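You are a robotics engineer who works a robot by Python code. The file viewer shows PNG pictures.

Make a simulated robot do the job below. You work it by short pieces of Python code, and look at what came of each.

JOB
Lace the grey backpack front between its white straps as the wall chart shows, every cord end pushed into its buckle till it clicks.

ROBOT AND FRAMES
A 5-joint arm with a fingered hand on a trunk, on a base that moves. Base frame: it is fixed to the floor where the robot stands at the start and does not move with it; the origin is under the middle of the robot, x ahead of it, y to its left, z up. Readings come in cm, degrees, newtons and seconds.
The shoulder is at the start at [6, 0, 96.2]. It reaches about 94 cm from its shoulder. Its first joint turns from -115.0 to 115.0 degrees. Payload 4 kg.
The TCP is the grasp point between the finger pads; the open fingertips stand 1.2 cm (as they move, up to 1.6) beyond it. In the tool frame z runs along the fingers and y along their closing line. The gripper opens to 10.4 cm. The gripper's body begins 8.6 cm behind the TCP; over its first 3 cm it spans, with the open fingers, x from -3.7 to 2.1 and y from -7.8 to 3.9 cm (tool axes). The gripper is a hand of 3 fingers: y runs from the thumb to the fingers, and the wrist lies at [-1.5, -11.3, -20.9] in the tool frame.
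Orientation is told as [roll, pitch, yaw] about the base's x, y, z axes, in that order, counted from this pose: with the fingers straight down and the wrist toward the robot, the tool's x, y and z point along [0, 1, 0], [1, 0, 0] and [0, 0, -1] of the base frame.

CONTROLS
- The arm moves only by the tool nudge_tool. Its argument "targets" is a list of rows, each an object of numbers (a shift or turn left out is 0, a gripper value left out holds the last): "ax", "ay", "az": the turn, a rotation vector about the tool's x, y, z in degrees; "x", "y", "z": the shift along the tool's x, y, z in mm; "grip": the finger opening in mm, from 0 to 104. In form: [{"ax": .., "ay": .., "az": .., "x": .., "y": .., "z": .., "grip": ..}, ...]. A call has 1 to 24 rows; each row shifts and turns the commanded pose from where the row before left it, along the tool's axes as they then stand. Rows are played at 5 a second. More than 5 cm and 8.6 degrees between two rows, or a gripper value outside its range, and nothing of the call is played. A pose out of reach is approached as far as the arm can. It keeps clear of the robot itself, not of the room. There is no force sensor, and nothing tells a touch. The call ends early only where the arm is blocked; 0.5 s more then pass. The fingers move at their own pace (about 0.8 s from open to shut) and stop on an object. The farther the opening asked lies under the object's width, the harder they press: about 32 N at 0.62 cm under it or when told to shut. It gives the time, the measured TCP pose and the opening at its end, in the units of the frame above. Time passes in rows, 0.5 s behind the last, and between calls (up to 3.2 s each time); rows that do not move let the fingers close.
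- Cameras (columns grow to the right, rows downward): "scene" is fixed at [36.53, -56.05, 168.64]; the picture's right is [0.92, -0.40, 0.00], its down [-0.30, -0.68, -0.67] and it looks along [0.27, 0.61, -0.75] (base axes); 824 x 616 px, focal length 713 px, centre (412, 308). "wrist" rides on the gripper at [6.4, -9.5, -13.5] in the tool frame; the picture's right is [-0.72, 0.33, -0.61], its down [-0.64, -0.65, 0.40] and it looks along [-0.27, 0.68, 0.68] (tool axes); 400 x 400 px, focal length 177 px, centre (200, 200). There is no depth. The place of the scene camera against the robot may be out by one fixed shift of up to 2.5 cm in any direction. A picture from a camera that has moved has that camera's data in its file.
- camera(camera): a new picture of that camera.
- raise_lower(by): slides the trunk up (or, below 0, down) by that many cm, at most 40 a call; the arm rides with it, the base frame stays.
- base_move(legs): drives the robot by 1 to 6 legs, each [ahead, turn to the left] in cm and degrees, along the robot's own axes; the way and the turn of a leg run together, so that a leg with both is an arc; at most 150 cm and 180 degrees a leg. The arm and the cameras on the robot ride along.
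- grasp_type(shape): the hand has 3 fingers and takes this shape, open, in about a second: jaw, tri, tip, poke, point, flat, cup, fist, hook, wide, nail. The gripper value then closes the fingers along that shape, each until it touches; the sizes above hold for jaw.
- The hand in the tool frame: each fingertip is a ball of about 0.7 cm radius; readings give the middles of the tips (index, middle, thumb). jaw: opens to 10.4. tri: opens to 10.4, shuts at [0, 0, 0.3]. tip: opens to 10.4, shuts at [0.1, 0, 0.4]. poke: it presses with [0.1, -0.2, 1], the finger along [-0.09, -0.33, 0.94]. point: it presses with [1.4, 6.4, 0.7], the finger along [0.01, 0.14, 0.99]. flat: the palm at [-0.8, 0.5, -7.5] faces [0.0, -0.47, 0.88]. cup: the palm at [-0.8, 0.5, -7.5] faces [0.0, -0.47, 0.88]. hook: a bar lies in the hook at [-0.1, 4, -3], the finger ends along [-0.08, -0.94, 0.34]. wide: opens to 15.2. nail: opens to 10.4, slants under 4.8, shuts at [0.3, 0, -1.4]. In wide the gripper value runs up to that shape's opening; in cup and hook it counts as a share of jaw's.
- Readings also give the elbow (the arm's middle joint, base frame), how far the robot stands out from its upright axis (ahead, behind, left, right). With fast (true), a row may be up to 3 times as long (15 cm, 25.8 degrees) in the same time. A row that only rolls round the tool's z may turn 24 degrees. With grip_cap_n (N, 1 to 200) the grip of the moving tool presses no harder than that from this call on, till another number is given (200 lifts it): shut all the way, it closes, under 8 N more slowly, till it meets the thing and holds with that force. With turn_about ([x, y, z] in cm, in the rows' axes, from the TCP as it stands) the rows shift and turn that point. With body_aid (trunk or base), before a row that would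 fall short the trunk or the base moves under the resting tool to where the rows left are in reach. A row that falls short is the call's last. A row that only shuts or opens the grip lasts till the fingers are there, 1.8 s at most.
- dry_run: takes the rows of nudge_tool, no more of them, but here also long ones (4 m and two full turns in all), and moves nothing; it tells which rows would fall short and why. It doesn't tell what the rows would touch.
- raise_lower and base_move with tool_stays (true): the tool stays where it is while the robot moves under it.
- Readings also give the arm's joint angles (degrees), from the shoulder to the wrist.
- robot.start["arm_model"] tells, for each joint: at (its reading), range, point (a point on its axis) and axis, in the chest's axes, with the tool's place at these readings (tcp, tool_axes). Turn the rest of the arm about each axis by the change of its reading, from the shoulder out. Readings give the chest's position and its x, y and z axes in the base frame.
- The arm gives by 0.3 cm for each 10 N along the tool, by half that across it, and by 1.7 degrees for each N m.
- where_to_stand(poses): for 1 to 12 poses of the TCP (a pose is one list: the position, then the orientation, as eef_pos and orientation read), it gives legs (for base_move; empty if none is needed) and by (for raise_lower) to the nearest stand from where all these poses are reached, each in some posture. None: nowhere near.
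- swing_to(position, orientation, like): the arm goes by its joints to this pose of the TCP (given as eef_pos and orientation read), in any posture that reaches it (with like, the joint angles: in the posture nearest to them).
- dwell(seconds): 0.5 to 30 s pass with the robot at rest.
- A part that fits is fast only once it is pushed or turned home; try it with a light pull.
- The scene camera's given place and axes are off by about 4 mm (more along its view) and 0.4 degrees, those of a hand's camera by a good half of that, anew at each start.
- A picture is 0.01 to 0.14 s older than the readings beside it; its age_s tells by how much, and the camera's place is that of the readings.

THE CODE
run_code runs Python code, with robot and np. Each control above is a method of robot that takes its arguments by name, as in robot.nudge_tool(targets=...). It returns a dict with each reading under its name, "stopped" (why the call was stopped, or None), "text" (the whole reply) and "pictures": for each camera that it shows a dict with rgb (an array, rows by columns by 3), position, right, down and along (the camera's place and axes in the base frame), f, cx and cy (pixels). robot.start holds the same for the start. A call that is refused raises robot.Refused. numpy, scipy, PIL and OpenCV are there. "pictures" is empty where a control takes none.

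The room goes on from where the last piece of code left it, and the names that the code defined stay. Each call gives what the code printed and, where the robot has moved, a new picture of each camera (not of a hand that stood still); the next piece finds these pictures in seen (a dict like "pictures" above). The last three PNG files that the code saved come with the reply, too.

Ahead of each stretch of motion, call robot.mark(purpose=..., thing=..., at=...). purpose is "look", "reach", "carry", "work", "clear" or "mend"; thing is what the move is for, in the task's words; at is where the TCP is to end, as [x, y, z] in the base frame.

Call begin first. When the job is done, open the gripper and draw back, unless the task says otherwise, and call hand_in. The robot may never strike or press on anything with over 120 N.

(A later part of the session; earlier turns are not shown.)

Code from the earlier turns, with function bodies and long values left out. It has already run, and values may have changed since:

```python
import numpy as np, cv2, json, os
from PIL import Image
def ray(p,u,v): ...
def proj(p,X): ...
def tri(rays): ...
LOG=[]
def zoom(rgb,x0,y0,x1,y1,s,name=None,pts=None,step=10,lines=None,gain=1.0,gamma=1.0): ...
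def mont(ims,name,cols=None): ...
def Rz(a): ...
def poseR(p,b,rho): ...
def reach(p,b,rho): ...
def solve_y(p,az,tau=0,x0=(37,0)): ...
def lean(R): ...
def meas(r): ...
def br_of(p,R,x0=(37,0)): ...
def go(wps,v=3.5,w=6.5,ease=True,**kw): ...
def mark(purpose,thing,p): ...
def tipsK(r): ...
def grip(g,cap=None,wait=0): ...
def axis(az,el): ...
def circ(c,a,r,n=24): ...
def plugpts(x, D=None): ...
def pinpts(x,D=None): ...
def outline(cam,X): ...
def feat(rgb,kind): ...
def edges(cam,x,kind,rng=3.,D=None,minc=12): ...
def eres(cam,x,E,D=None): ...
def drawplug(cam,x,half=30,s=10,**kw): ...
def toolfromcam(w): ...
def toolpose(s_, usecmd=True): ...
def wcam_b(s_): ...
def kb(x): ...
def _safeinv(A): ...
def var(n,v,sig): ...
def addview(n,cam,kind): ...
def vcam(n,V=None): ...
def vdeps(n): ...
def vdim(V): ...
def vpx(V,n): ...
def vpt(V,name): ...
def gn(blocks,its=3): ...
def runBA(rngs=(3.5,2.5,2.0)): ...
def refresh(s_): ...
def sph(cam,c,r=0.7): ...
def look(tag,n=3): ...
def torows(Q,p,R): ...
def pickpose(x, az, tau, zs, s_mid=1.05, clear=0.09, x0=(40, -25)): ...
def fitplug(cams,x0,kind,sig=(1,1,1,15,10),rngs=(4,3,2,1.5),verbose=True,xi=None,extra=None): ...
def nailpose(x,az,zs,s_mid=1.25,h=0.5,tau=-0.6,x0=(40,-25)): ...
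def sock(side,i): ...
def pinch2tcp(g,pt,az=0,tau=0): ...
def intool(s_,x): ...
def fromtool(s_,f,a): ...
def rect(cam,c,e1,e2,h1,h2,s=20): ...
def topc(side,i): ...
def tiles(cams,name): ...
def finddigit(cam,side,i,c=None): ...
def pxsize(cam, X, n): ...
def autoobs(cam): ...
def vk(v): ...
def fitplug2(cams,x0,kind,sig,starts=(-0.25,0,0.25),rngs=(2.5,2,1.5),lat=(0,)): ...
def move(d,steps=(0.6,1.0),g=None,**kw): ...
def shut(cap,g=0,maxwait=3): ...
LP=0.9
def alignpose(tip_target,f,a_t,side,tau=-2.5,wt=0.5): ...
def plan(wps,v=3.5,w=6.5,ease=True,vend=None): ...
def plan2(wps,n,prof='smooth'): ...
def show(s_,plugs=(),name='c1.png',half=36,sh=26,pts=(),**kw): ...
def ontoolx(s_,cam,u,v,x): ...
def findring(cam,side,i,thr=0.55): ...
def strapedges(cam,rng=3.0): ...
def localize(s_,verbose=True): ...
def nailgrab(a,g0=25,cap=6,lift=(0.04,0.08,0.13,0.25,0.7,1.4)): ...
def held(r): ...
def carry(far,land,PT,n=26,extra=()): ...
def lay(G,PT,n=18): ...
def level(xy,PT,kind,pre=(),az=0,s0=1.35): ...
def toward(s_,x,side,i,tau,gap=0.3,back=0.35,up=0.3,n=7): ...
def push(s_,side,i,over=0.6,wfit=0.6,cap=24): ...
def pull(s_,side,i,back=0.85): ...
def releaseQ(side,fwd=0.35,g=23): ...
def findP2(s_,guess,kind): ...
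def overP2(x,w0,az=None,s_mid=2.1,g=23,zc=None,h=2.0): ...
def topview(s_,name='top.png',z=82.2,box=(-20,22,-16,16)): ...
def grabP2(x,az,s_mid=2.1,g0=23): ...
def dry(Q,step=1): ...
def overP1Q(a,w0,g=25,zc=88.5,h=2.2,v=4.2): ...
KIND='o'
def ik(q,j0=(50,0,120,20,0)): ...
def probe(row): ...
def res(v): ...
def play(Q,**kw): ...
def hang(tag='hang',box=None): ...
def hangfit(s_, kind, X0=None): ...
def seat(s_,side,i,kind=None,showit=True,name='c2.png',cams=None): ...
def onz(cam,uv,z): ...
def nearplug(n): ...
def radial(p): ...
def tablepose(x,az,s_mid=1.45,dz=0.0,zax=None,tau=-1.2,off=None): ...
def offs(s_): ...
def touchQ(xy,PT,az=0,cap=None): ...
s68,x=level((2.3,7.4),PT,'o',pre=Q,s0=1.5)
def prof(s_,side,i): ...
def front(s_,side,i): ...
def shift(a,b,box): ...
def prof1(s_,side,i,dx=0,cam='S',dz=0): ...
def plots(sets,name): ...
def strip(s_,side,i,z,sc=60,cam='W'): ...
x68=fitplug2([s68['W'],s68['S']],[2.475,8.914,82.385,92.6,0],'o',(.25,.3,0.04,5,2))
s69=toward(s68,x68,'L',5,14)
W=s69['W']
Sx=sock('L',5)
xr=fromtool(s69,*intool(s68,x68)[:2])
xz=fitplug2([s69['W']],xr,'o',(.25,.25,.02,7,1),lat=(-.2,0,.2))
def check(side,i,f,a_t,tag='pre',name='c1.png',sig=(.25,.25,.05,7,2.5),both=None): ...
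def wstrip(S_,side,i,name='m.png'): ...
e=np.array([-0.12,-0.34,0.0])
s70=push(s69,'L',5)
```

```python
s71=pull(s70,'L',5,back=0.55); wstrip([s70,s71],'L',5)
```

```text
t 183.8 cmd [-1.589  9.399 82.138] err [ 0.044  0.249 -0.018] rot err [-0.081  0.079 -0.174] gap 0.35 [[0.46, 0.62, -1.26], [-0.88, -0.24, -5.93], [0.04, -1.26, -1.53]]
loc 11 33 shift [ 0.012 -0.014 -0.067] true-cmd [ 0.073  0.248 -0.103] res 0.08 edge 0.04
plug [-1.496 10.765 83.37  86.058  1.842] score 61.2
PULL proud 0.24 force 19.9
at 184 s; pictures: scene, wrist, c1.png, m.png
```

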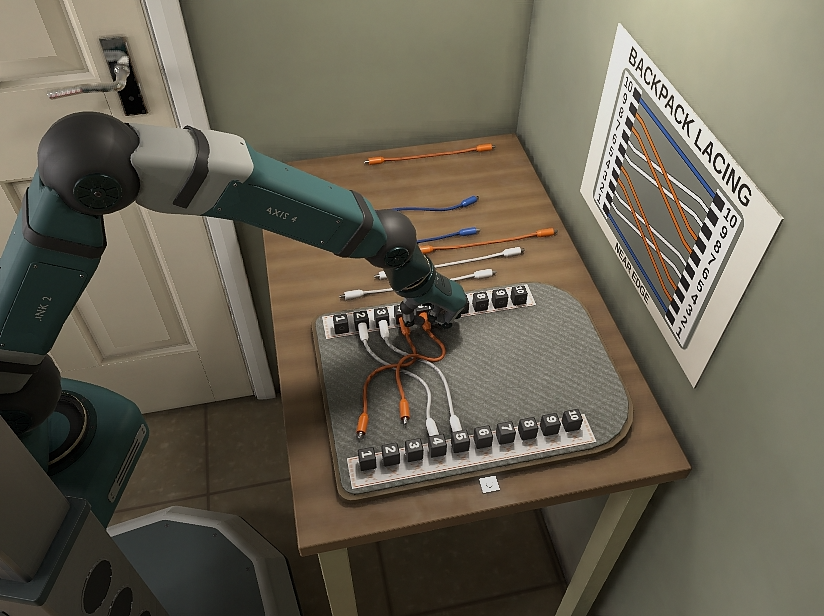

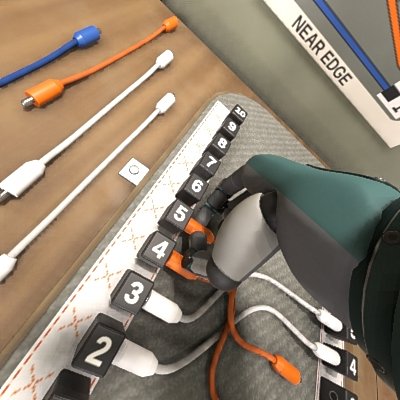

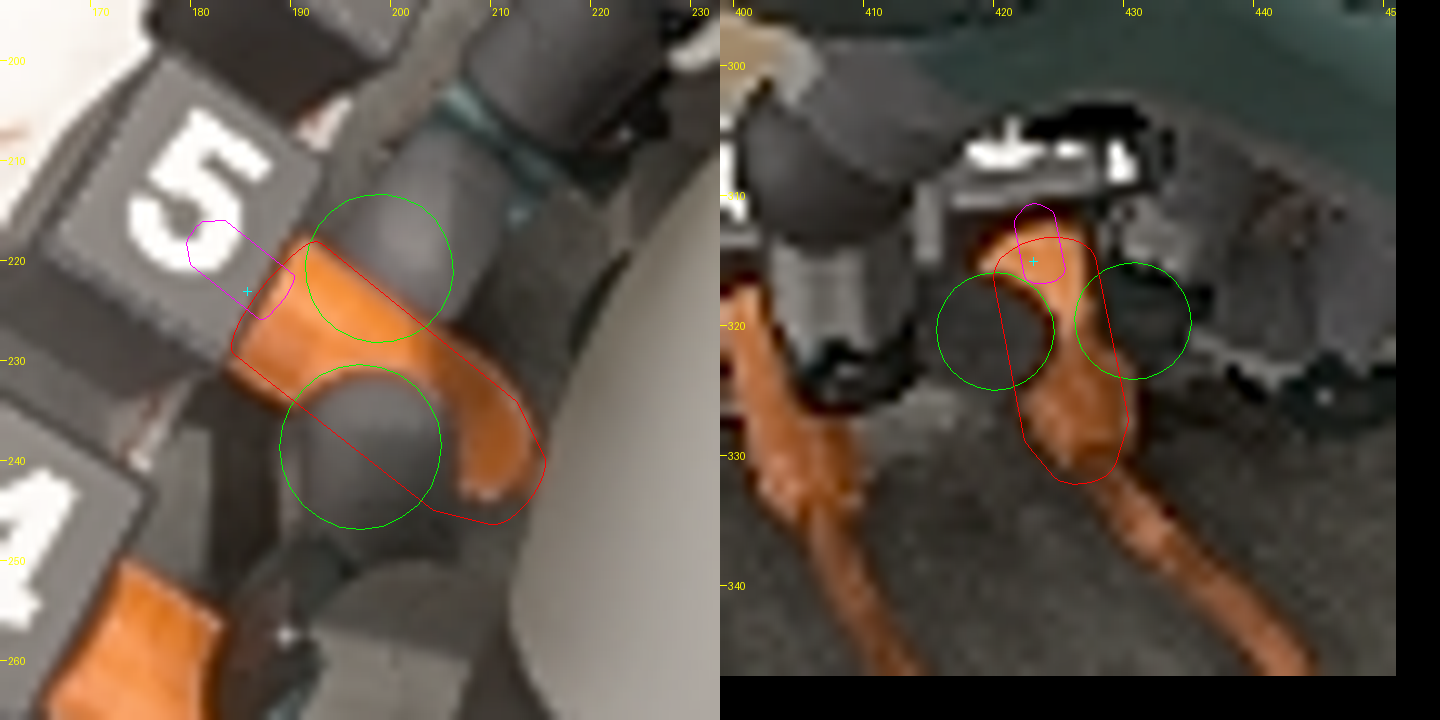

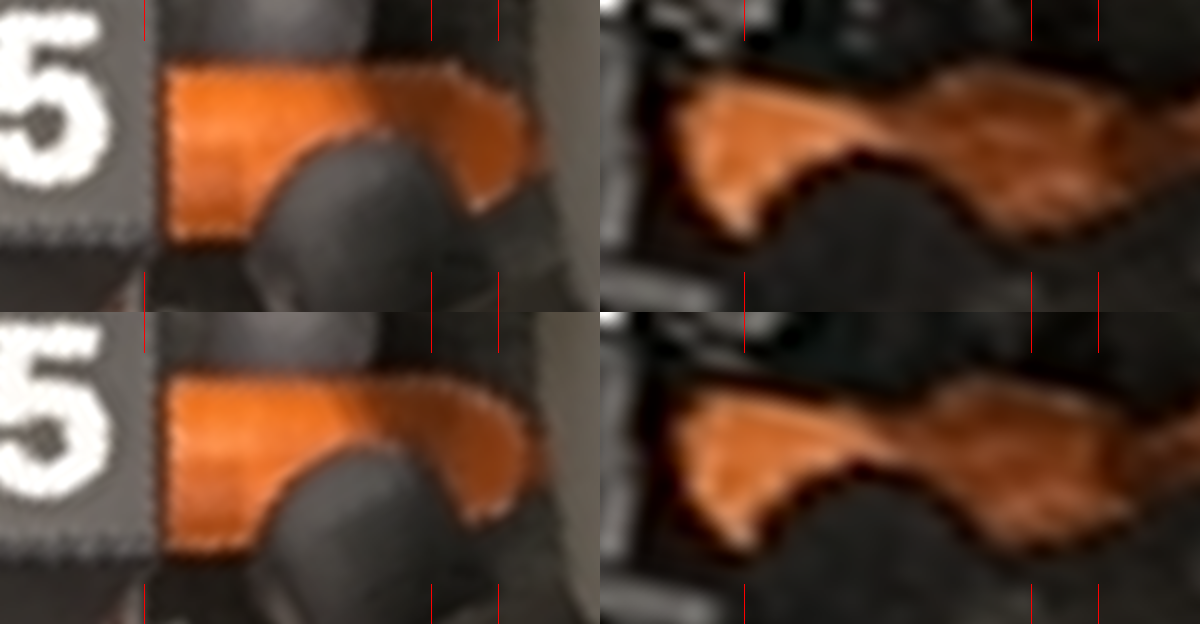

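```python
s72=look('pull2',3); localize(s72); wstrip([s70,s71,s72],'L',5); print(s72['r']['time_s'],s72['r']['fingertips'])
```

```text
loc 11 34 shift [ 0.012 -0.015 -0.068] true-cmd [ 0.073  0.247 -0.104] res 0.07 edge -0.0
183.8 [[0.46, 0.62, -1.26], [-0.88, -0.24, -5.93], [0.04, -1.26, -1.53]]
at 184 s; pictures: m.png
```

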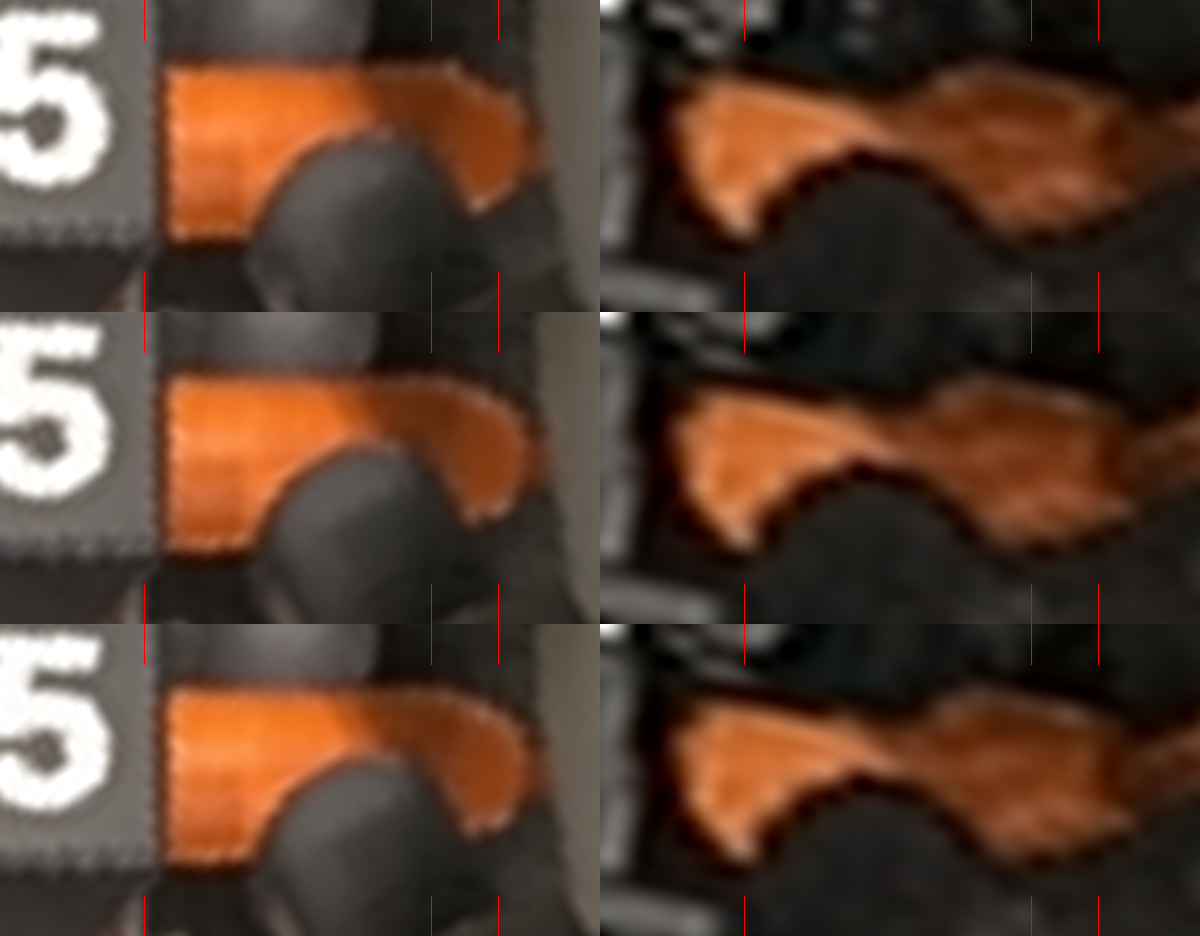

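```python
rows=[]
for k,i in ((55,4),(57,4),(67,4),(67,5),(76,4),(76,5)):
    rows.append(np.hstack([strip(LOG[k],'R',i,83.29,sc=45),strip(LOG[71],'R',i,83.29,sc=45,cam='S')])); print(k,i,LOG[k]['W']['position'])
Image.fromarray(np.vstack(rows)).save('m.png')
```

```text
55 4 [-7.897 -1.145 96.809]
57 4 [-7.912 -2.237 96.737]
67 4 [-10.476  12.245  94.818]
67 5 [-10.476  12.245  94.818]
76 4 [-6.938 12.288 94.852]
76 5 [-6.938 12.288 94.852]
at 184 s; pictures: m.png
```

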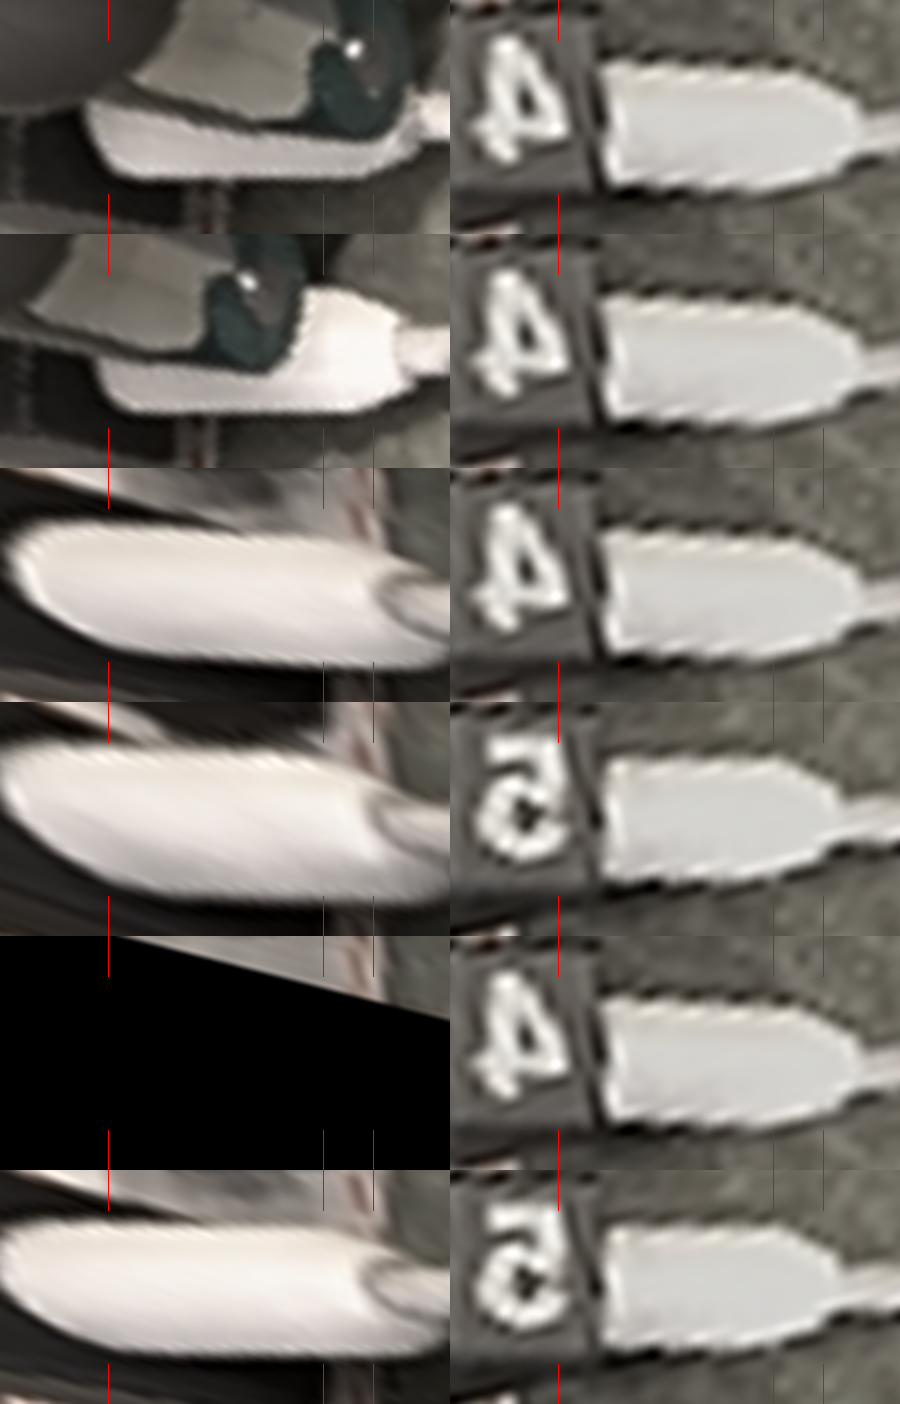

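```python
for k in (26,27,28,29,31,32,33,34,35): print(k,LOG[k]['tag'],LOG[k]['r'].get('shape'),LOG[k]['r']['finger_gap'],LOG[k]['r']['fingertips'],np.round(LOG[k]['p'],2))
def side_view(s_,cam='S',sc=45,xt=0.3):
    # resample the picture onto the tool's y-z plane
    ys=np.arange(-7,7,1/sc); zs=np.arange(-8,2.5,1/sc); Y,Z=np.meshgrid(ys,zs); Pn=s_['p']+np.stack([Y*0+xt,Y,Z],-1)@s_['R'].T
    uv=proj(s_[cam],Pn).astype(np.float32); im=cv2.remap(s_[cam]['rgb'],uv[...,0]-.5,uv[...,1]-.5,cv2.INTER_CUBIC); im=(255*(im/255.)**0.7).astype(np.uint8)
    for y in range(-6,7): cv2.line(im,(int((y+7)*sc),0),(int((y+7)*sc),10),(255,255,0)); cv2.putText(im,str(y),(int((y+7)*sc)-4,22),0,0.35,(255,255,0))
    for z in range(-7,3): cv2.line(im,(0,int((z+8)*sc)),(10,int((z+8)*sc)),(255,255,0)); cv2.putText(im,str(z),(12,int((z+8)*sc)+4),0,0.35,(255,255,0))
    for t in s_['r']['fingertips']: cv2.circle(im,(int((t[1]+7)*sc),int((t[2]+8)*sc)),int(.7*sc),(0,255,0),1)
    return im
Image.fromarray(np.vstack([np.hstack([side_view(LOG[k]) for k in ks]) for ks in ((29,33),(75,63))])).save('m.png')
```

```text
26 overP2 tip 2.94 [[0.08, 1.87, 0.27], [-0.91, -0.42, -4.82], [-0.01, -2.09, 0.16]] [ 0.96 -8.29 84.67]
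27 shutP2 tip 0.64 [[0.12, 0.74, 0.43], [-0.91, -0.37, -5.17], [-0.08, -1.55, 0.28]] [ 0.87 -8.07 82.98]
28 liftP2 tip 0.44 [[0.12, 0.74, 0.43], [-0.88, -0.23, -5.75], [0.08, -1.47, 0.33]] [ 1.   -8.   83.81]
29 preR4 tip 0.43 [[0.12, 0.74, 0.43], [-0.88, -0.23, -5.75], [0.07, -1.38, 0.37]] [-4.64 -8.18 84.18]
31 inR4 tip 0.0 [[0.2, 0.13, 0.43], [-0.94, -0.3, -5.79], [-0.39, -0.37, 0.2]] [-4.79 -9.77 84.16]
32 overP2b tip 2.67 [[0.0, 2.0, 0.47], [-0.87, -0.41, -4.64], [0.06, -2.05, 0.28]] [-4.93 -8.3  84.2 ]
33 shutP2b tip 0.54 [[0.12, 0.68, 0.41], [-0.87, -0.34, -5.13], [0.01, -1.11, 0.16]] [-4.81 -8.33 83.03]
34 nailP2 nail 2.15 [[0.36, 1.67, -1.35], [-0.88, -0.43, -4.69], [0.2, -1.81, -1.51]] [-4.78 -8.35 84.22]
35 shutP2c nail 1.32 [[0.27, 1.21, -1.39], [-0.88, -0.43, -4.69], [0.26, -1.37, -1.42]] [-4.7  -8.43 81.01]
at 184 s; pictures: m.png
```

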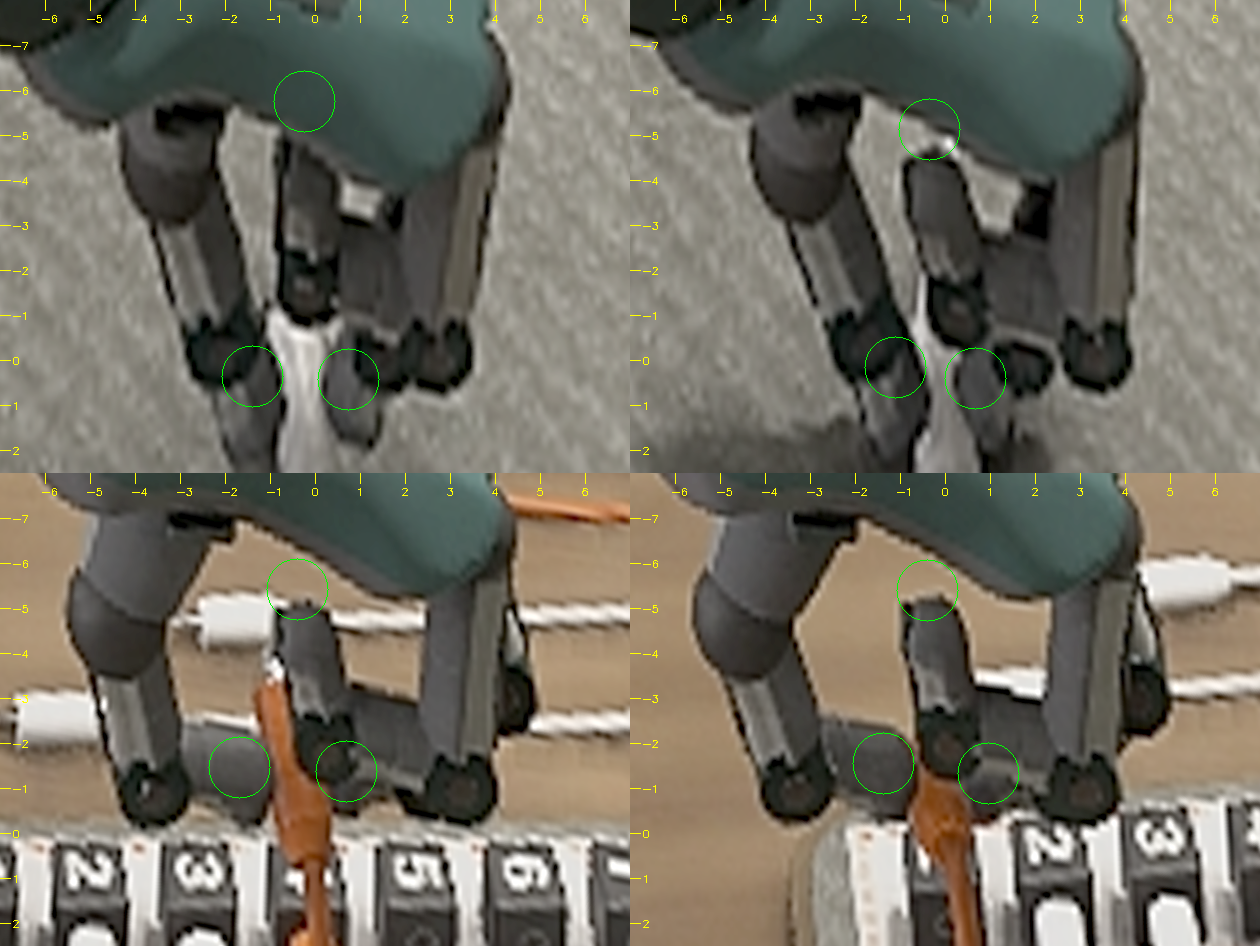

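```python
xP=findP2(s72,(-8.2,-6.3,-100),'o'); show(s72,[xP],name='c2.png')
for az in (0,-4,-8): a=tablepose(xP,az,2.1,zax=82.385)
for az in (0,): 
    b_,r_=solve_y([-8,-9,82],0,-6); print('lean at R3',lean(poseR([-8,-9,82],b_,r_)))
```

```text
plug [ -8.093  -6.412  82.385 -96.92   -0.022] score 33.0
pose [-7.79  -4.724 81.022] b,rho 38.4 -7.6 lean -4.7 reach 36.9 misalign -6.9
pose [-7.811 -4.657 81.005] b,rho 38.2 -2.9 lean -1.8 reach 36.9 misalign -2.9
pose [-7.822 -4.589 80.992] b,rho 38.2 1.7 lean 1.1 reach 36.7 misalign 1.1
lean at R3 -9.1950365127874
at 184 s; pictures: c2.png
```

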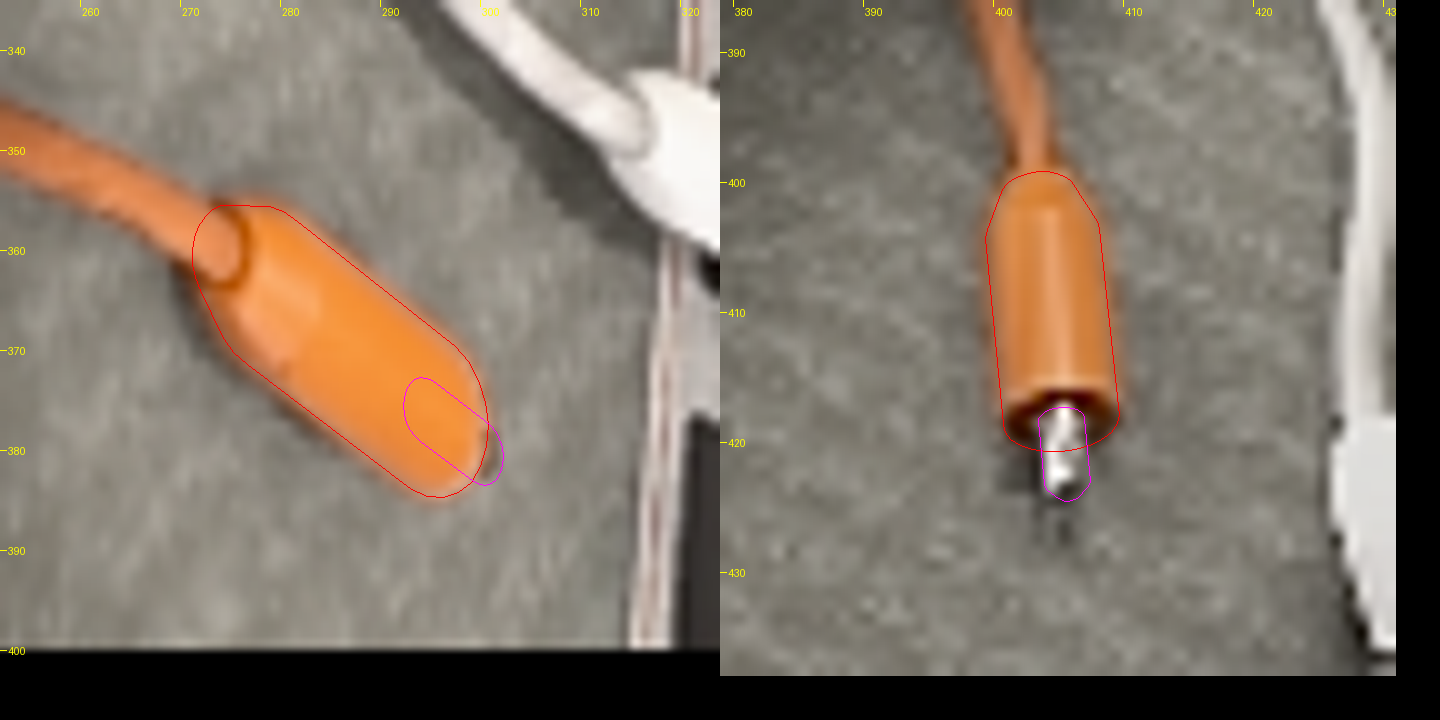

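```python
OFF=np.array([0.06,-0.04,-0.15])
w0=releaseQ('L',fwd=0.48,g=23)
s73,xP=overP2(xP,w0,az=4)
```

```text
t 185.1 cmd [-1.589  9.879 82.138] err [ 0.123  0.09  -0.048] rot err [ 0.001 -0.074  0.021] gap 2.75 [[0.31, 1.87, -1.45], [-0.95, -0.38, -4.95], [0.22, -2.32, -1.49]]
pose [-7.791 -4.718 81.022] b,rho 38.8 -12.2 lean -7.6 reach 36.8 misalign -10.9
t 187.0 cmd [-7.791 -4.718 83.022] err [-0.01   0.076 -0.192] rot err [0.106 0.108 0.037] gap 2.41 [[0.31, 1.87, -1.45], [-0.91, -0.44, -4.69], [0.23, -1.92, -1.59]]
loc 11 25 shift [-0.064 -0.033 -0.042] true-cmd [-0.016  0.087 -0.203] res 0.07 edge -0.07
plug [ -8.005  -6.432  82.378 -94.915   0.065] score 42.8
at 187 s; pictures: scene, wrist, c1.png
```

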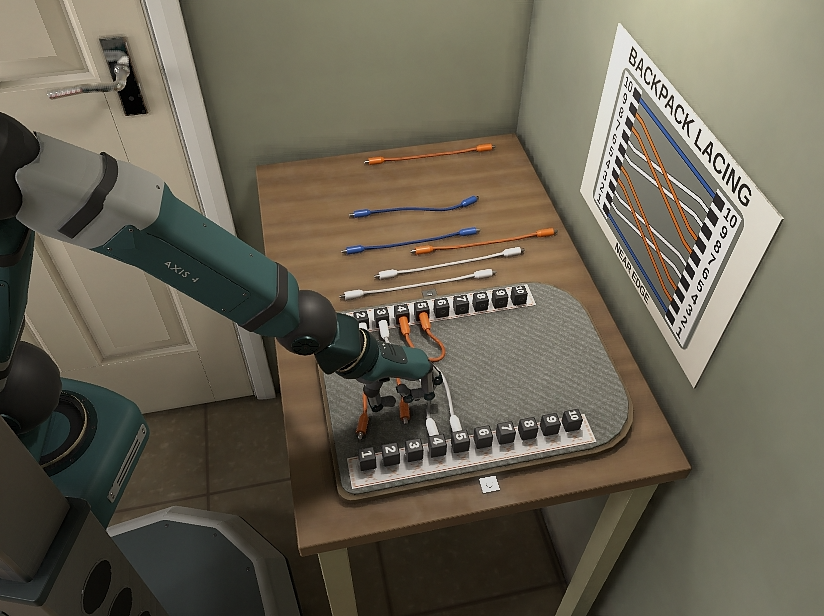

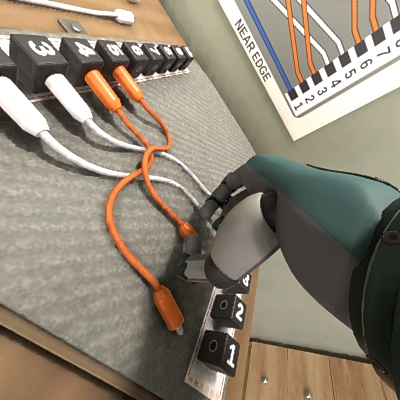

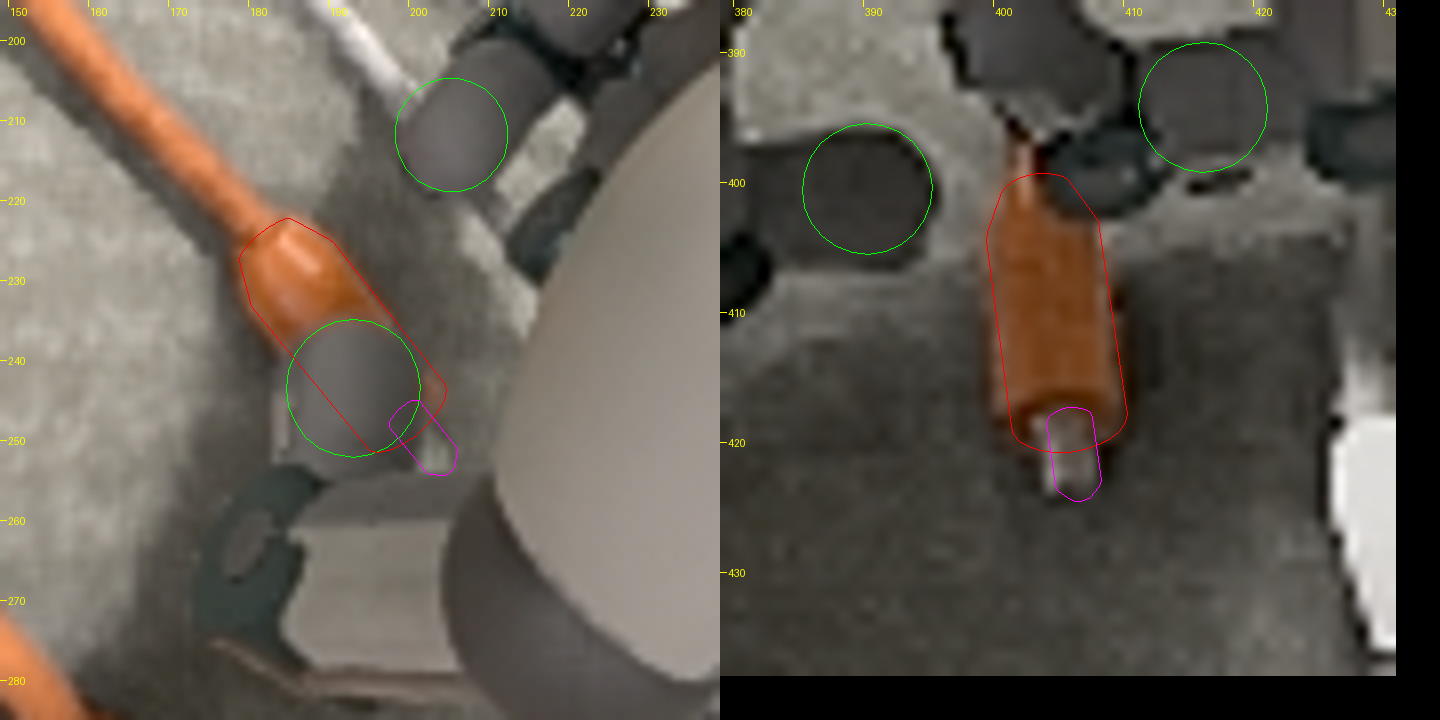

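```python
xP=np.array([-8.06,-6.42,82.385,-96,0]); OFF=np.array([0.0,0.05,-0.19])
def grabP2(x,az,s_mid=2.0,g0=23):
    a=tablepose(x,az,s_mid,zax=82.385); a[0]+=0.12
    r=nailgrab(a,g0=g0,lift=())
    r=move([0,0.0,0.12],steps=(0,0,0.5,1.0),grip_cap_n=18); ok=held(r)
    s_=look('grabP2',4); localize(s_); T=s_['T']; g=(T[0]+T[2])/2; print('tips',T[0],T[2])
    x=fitplug2([s_['W'],s_['S']],[*(g+[0.1,0,0]+s_mid*axis(az-90,0))[:2],82.39,az-90,0],KIND,(.25,.25,0.04,6,1.5),lat=(-.2,0,.2)); print(intool(s_,x)); show(s_,[x],name='c2.png')
    return s_,x,ok
s74,x74,ok=grabP2(xP,4)
```

```text
pose [-7.741 -4.916 81.063] b,rho 38.9 -12.4 lean -7.8 reach 36.9 misalign -10.0
t 189.1 cmd [-7.621 -4.916 81.063] err [0.338 0.08  0.037] rot err [-0.275  0.172  0.204] gap 1.03 [[0.33, 1.11, -1.4], [-0.88, -0.37, -4.98], [0.2, -1.32, -1.55]]
t 190.0 cmd [-7.621 -4.916 81.183] err [ 0.171  0.099 -0.093] rot err [-0.162  0.07   0.29 ] gap 0.89 [[0.33, 1.11, -1.4], [-0.9, -0.4, -5.74], [0.35, -1.1, -1.62]]
tips apart 2.22
loc 10 26 shift [-0.031 -0.01  -0.113] true-cmd [ 0.065  0.019 -0.164] res 0.1 edge -0.14
tips [-6.517 -4.311 82.39 ] [-8.73  -4.411 82.55 ]
plug [ -7.679  -6.175  82.404 -89.315  -1.11 ] score 44.9
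(array([-1.441, -0.174, -1.208]), array([-0.987, -0.056,  0.152]), np.float64(8.718001042263584), np.float64(-176.75430711309306))
at 190 s; pictures: scene, wrist, c2.png
```

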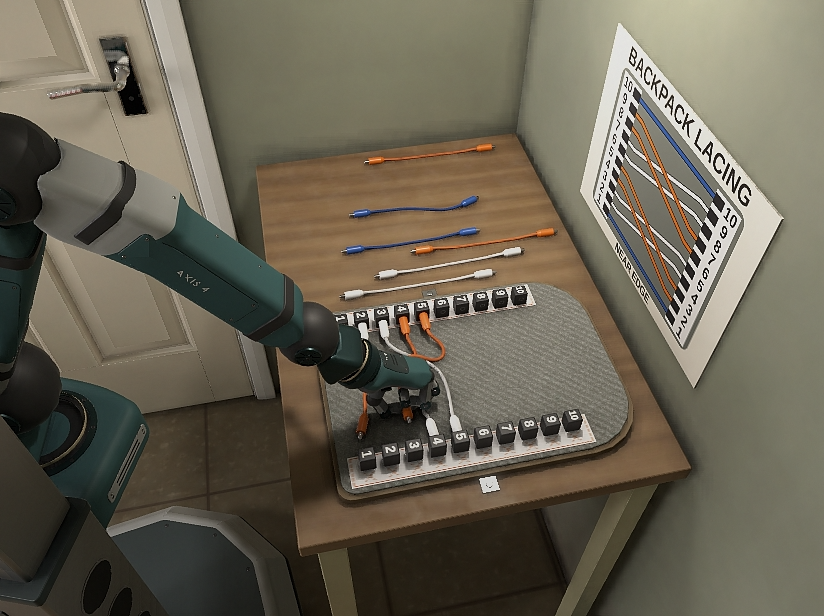

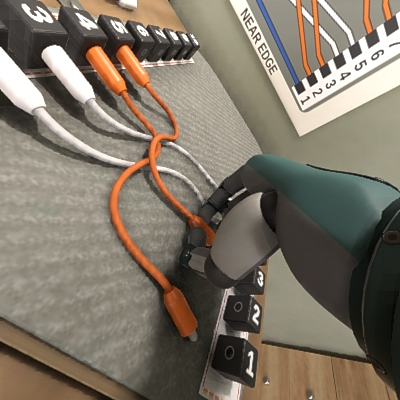

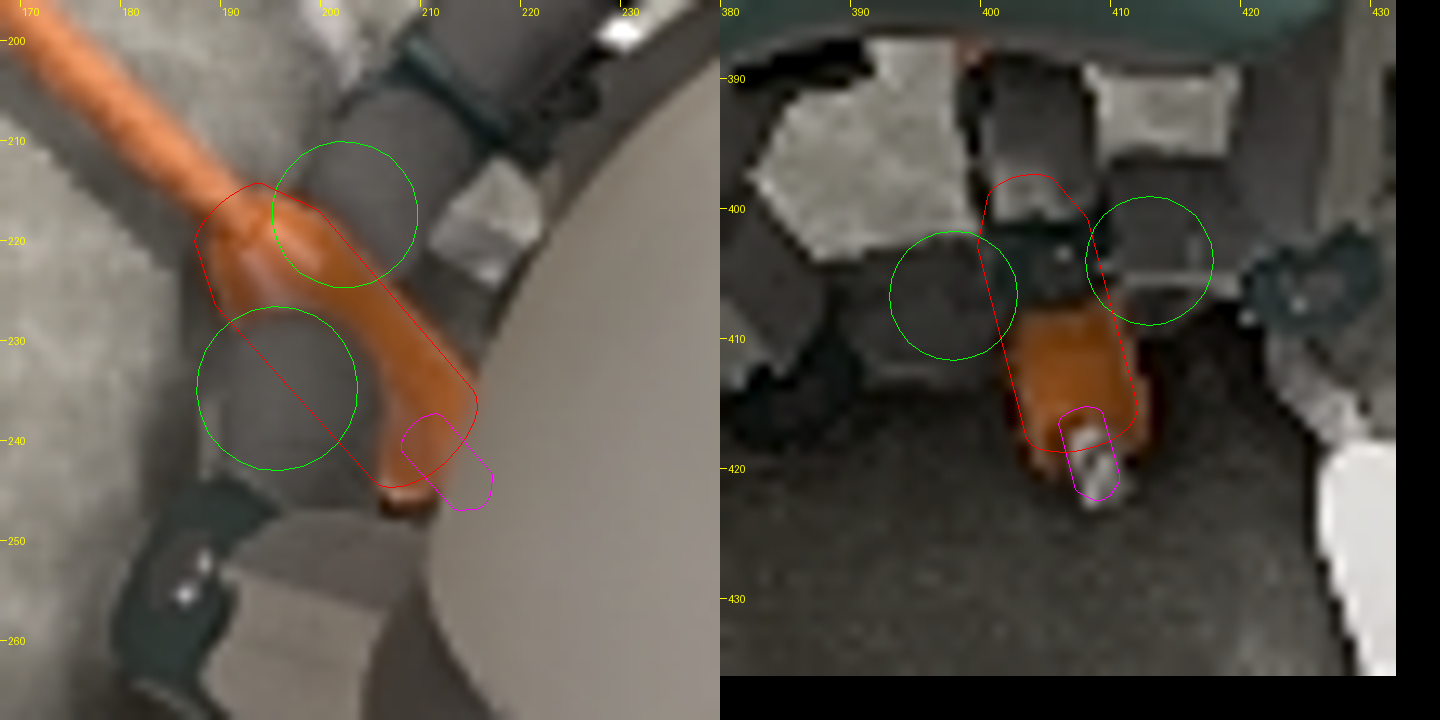

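```python
a1=side_view(s74,'W',sc=60,xt=0.5); a2=side_view(s73,'W',sc=60,xt=0.5)
Image.fromarray(np.hstack([a1,a2])).save('m.png')
zoom(s74['W']['rgb'],180,150,280,250,9,name='c1.png',gamma=0.7)
zoom(s74['S']['rgb'],370,360,450,430,12,name='c2.png',gamma=0.6)
```

```text
at 190 s; pictures: m.png, c1.png, c2.png
```

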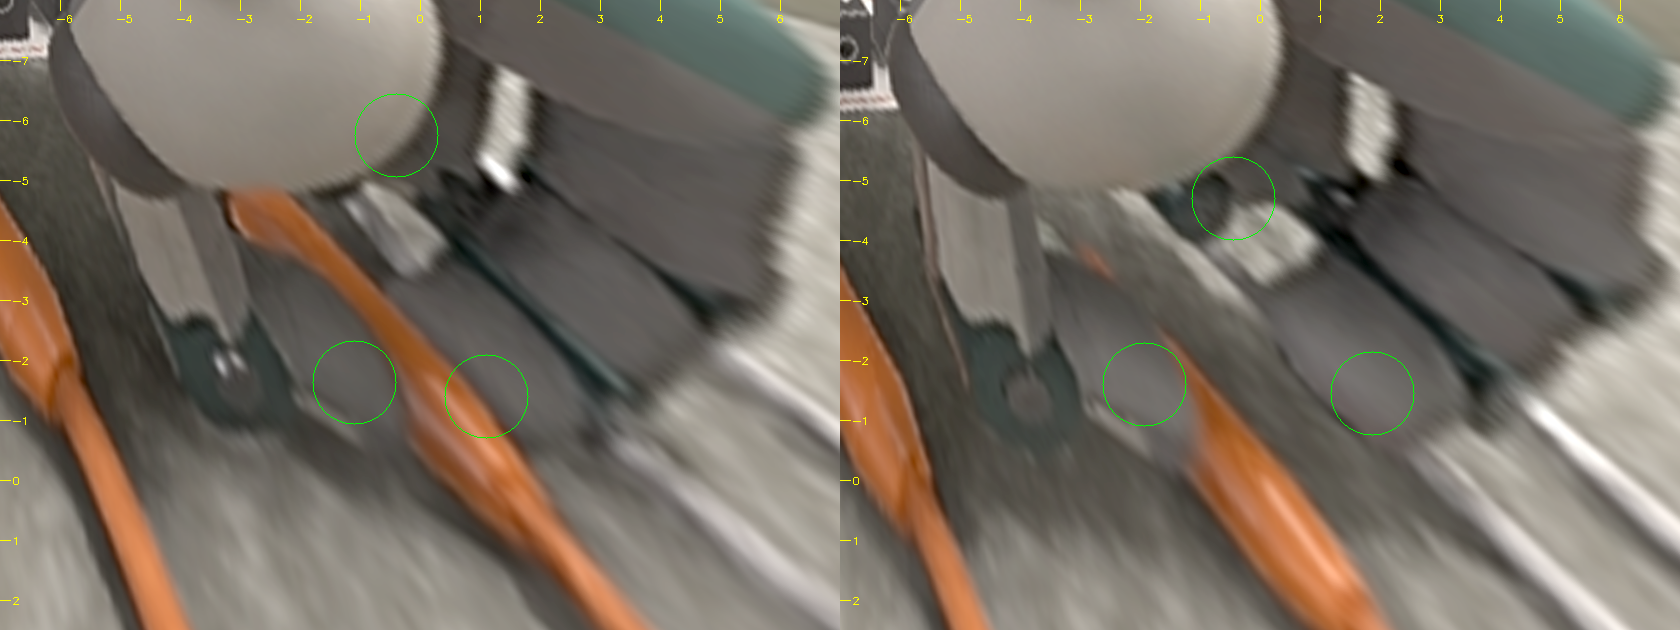

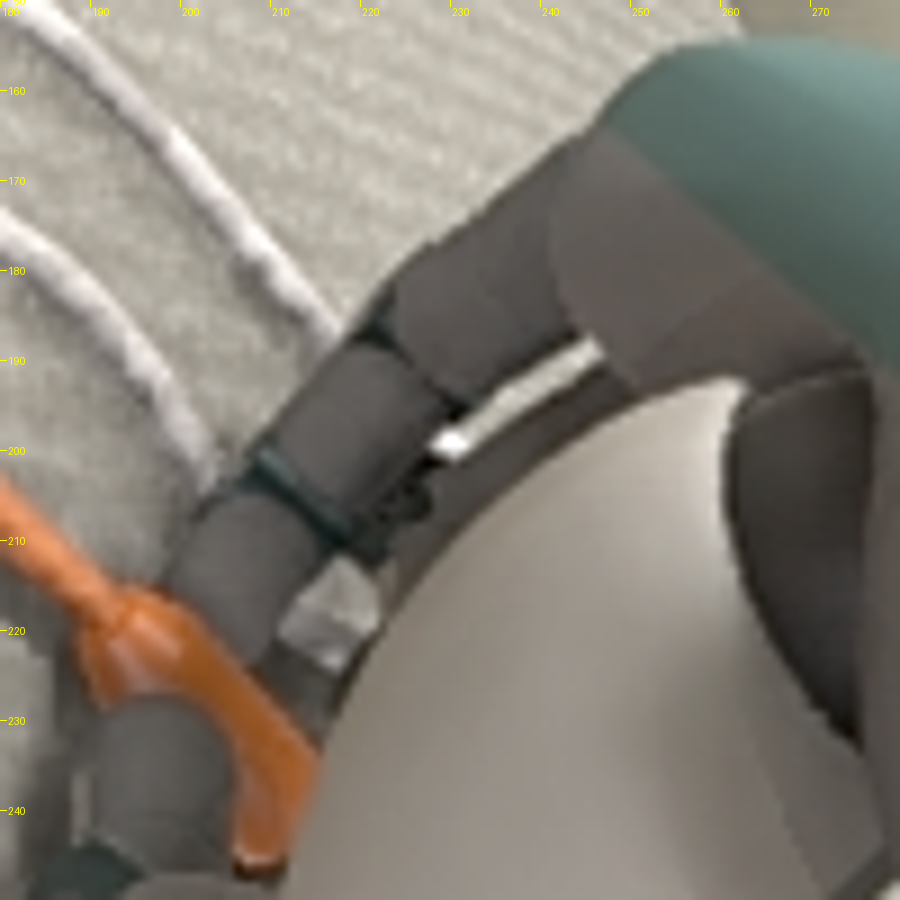

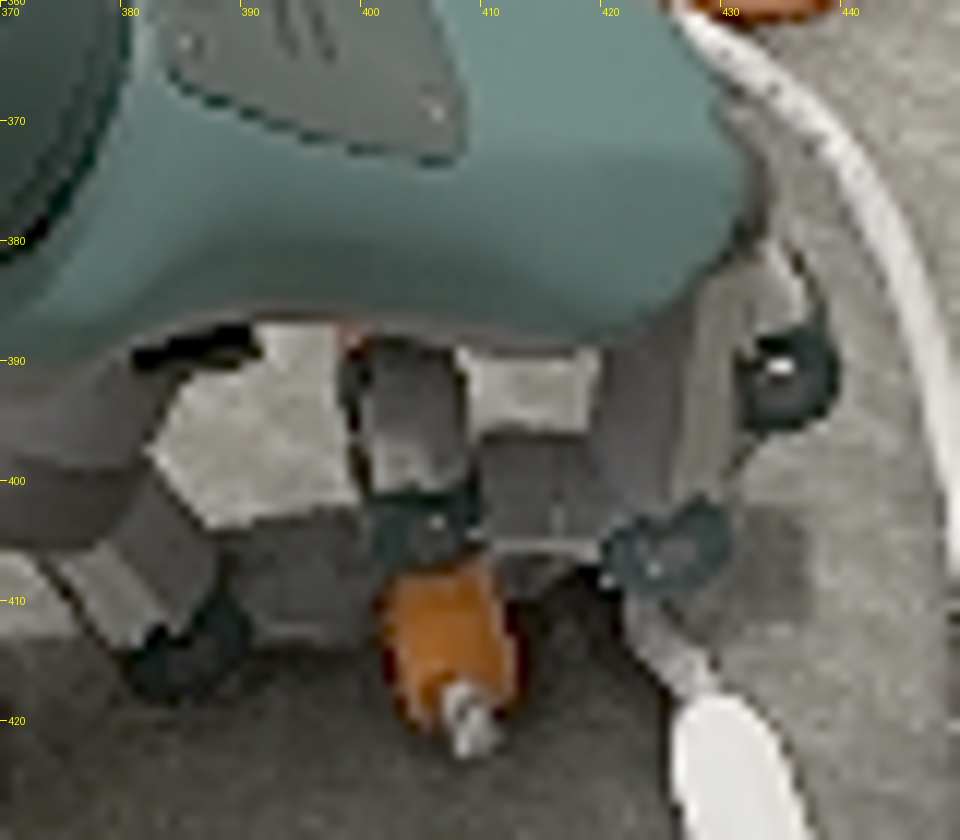

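```python
def totool(s_,X): return (np.array(X)-s_['p'])@s_['R']
for nm,w,sn in (('PIP',(226,190),(434.5,391)),('DIP a',(214,205),(424,406)),('DIP b',(214,205),(428,403)),('thumb IP',(187,255),(385.5,414))):
    X,d=tri([ray(s74['W'],*w),ray(s74['S'],*sn)]); print(nm,totool(s74,X),np.round(d,2))
# the hand seen from the side in other snapshots
ims=[]
for k in (71,72,58,59):
    s_=LOG[k]; c=proj(s_['S'],s_['p']+s_['R']@np.array([0,1,-3.])).round(); ims.append(zoom(s_['S']['rgb'],c[0]-32,c[1]-32,c[0]+32,c[1]+32,7,gamma=0.6))
mont(ims,'m.png')
for k in (56,55):
    s_=LOG[k]; c=proj(s_['S'],s_['p']+s_['R']@np.array([0,1,-3.])).round(); ims.append(zoom(s_['S']['rgb'],c[0]-40,c[1]-40,c[0]+40,c[1]+40,9,gamma=0.5))
mont(ims[4:],'c1.png')
```

```text
PIP [ 0.075  4.316 -3.294] [0. 0.]
DIP a [-0.297  2.794 -1.567] [0.41 0.41]
DIP b [-0.239  3.222 -1.563] [0.07 0.07]
thumb IP [ 0.089 -2.961 -1.132] [0.1 0.1]
at 190 s; pictures: m.png, c1.png
```

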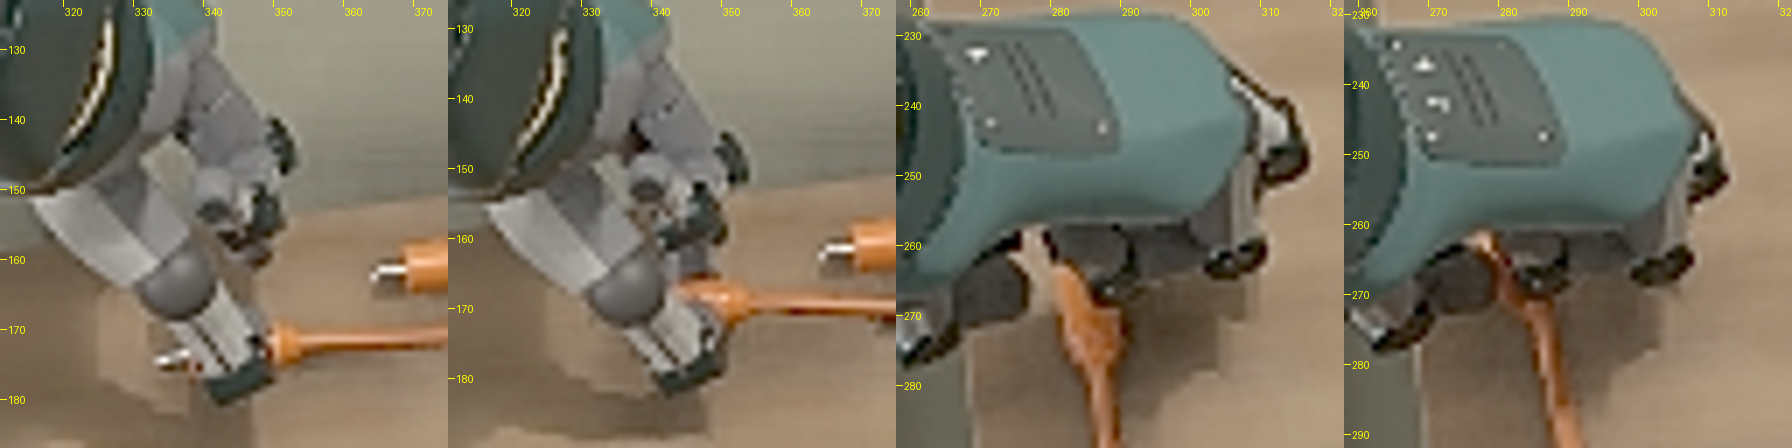

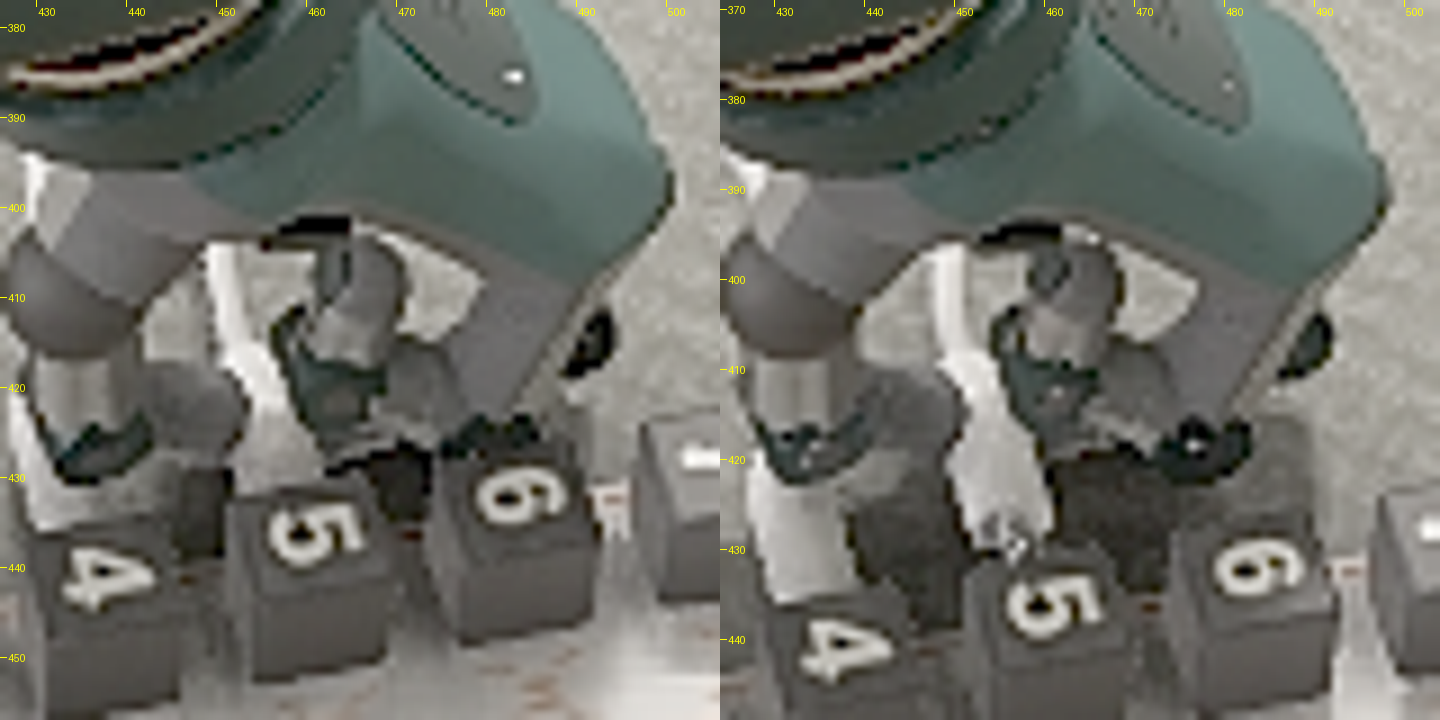

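```python
x74[1]-=0.19
OFF=np.array([0.04,0.02,-0.18])
s75=toward(s74,x74,'R',3,-10)
```

```text
align: az -91.6 el 1.6 lean -10.7 tau -9.7
t 191.7 cmd [-7.672 -8.425 82.032] err [ 0.037  0.147 -0.102] rot err [-0.128  0.041 -0.205] gap 0.86 [[0.37, 1.0, -1.4], [-0.9, -0.16, -5.84], [0.35, -1.1, -1.62]]
loc 5 22 shift [-0.054 -0.072  0.044] true-cmd [-0.065  0.136 -0.167] res 0.05 edge 0.04
plug [ -8.105  -9.59   83.281 -92.717   1.976] score 46.6
(array([-1.543, -0.169, -1.194]), array([-0.987, -0.078,  0.142]), np.float64(8.180646386008714), np.float64(-175.49446469364779))
tip-socket fit [-0.105  0.505  0.018] rigid [-0.099  0.417  0.016]
at 192 s; pictures: scene, wrist, c1.png
```

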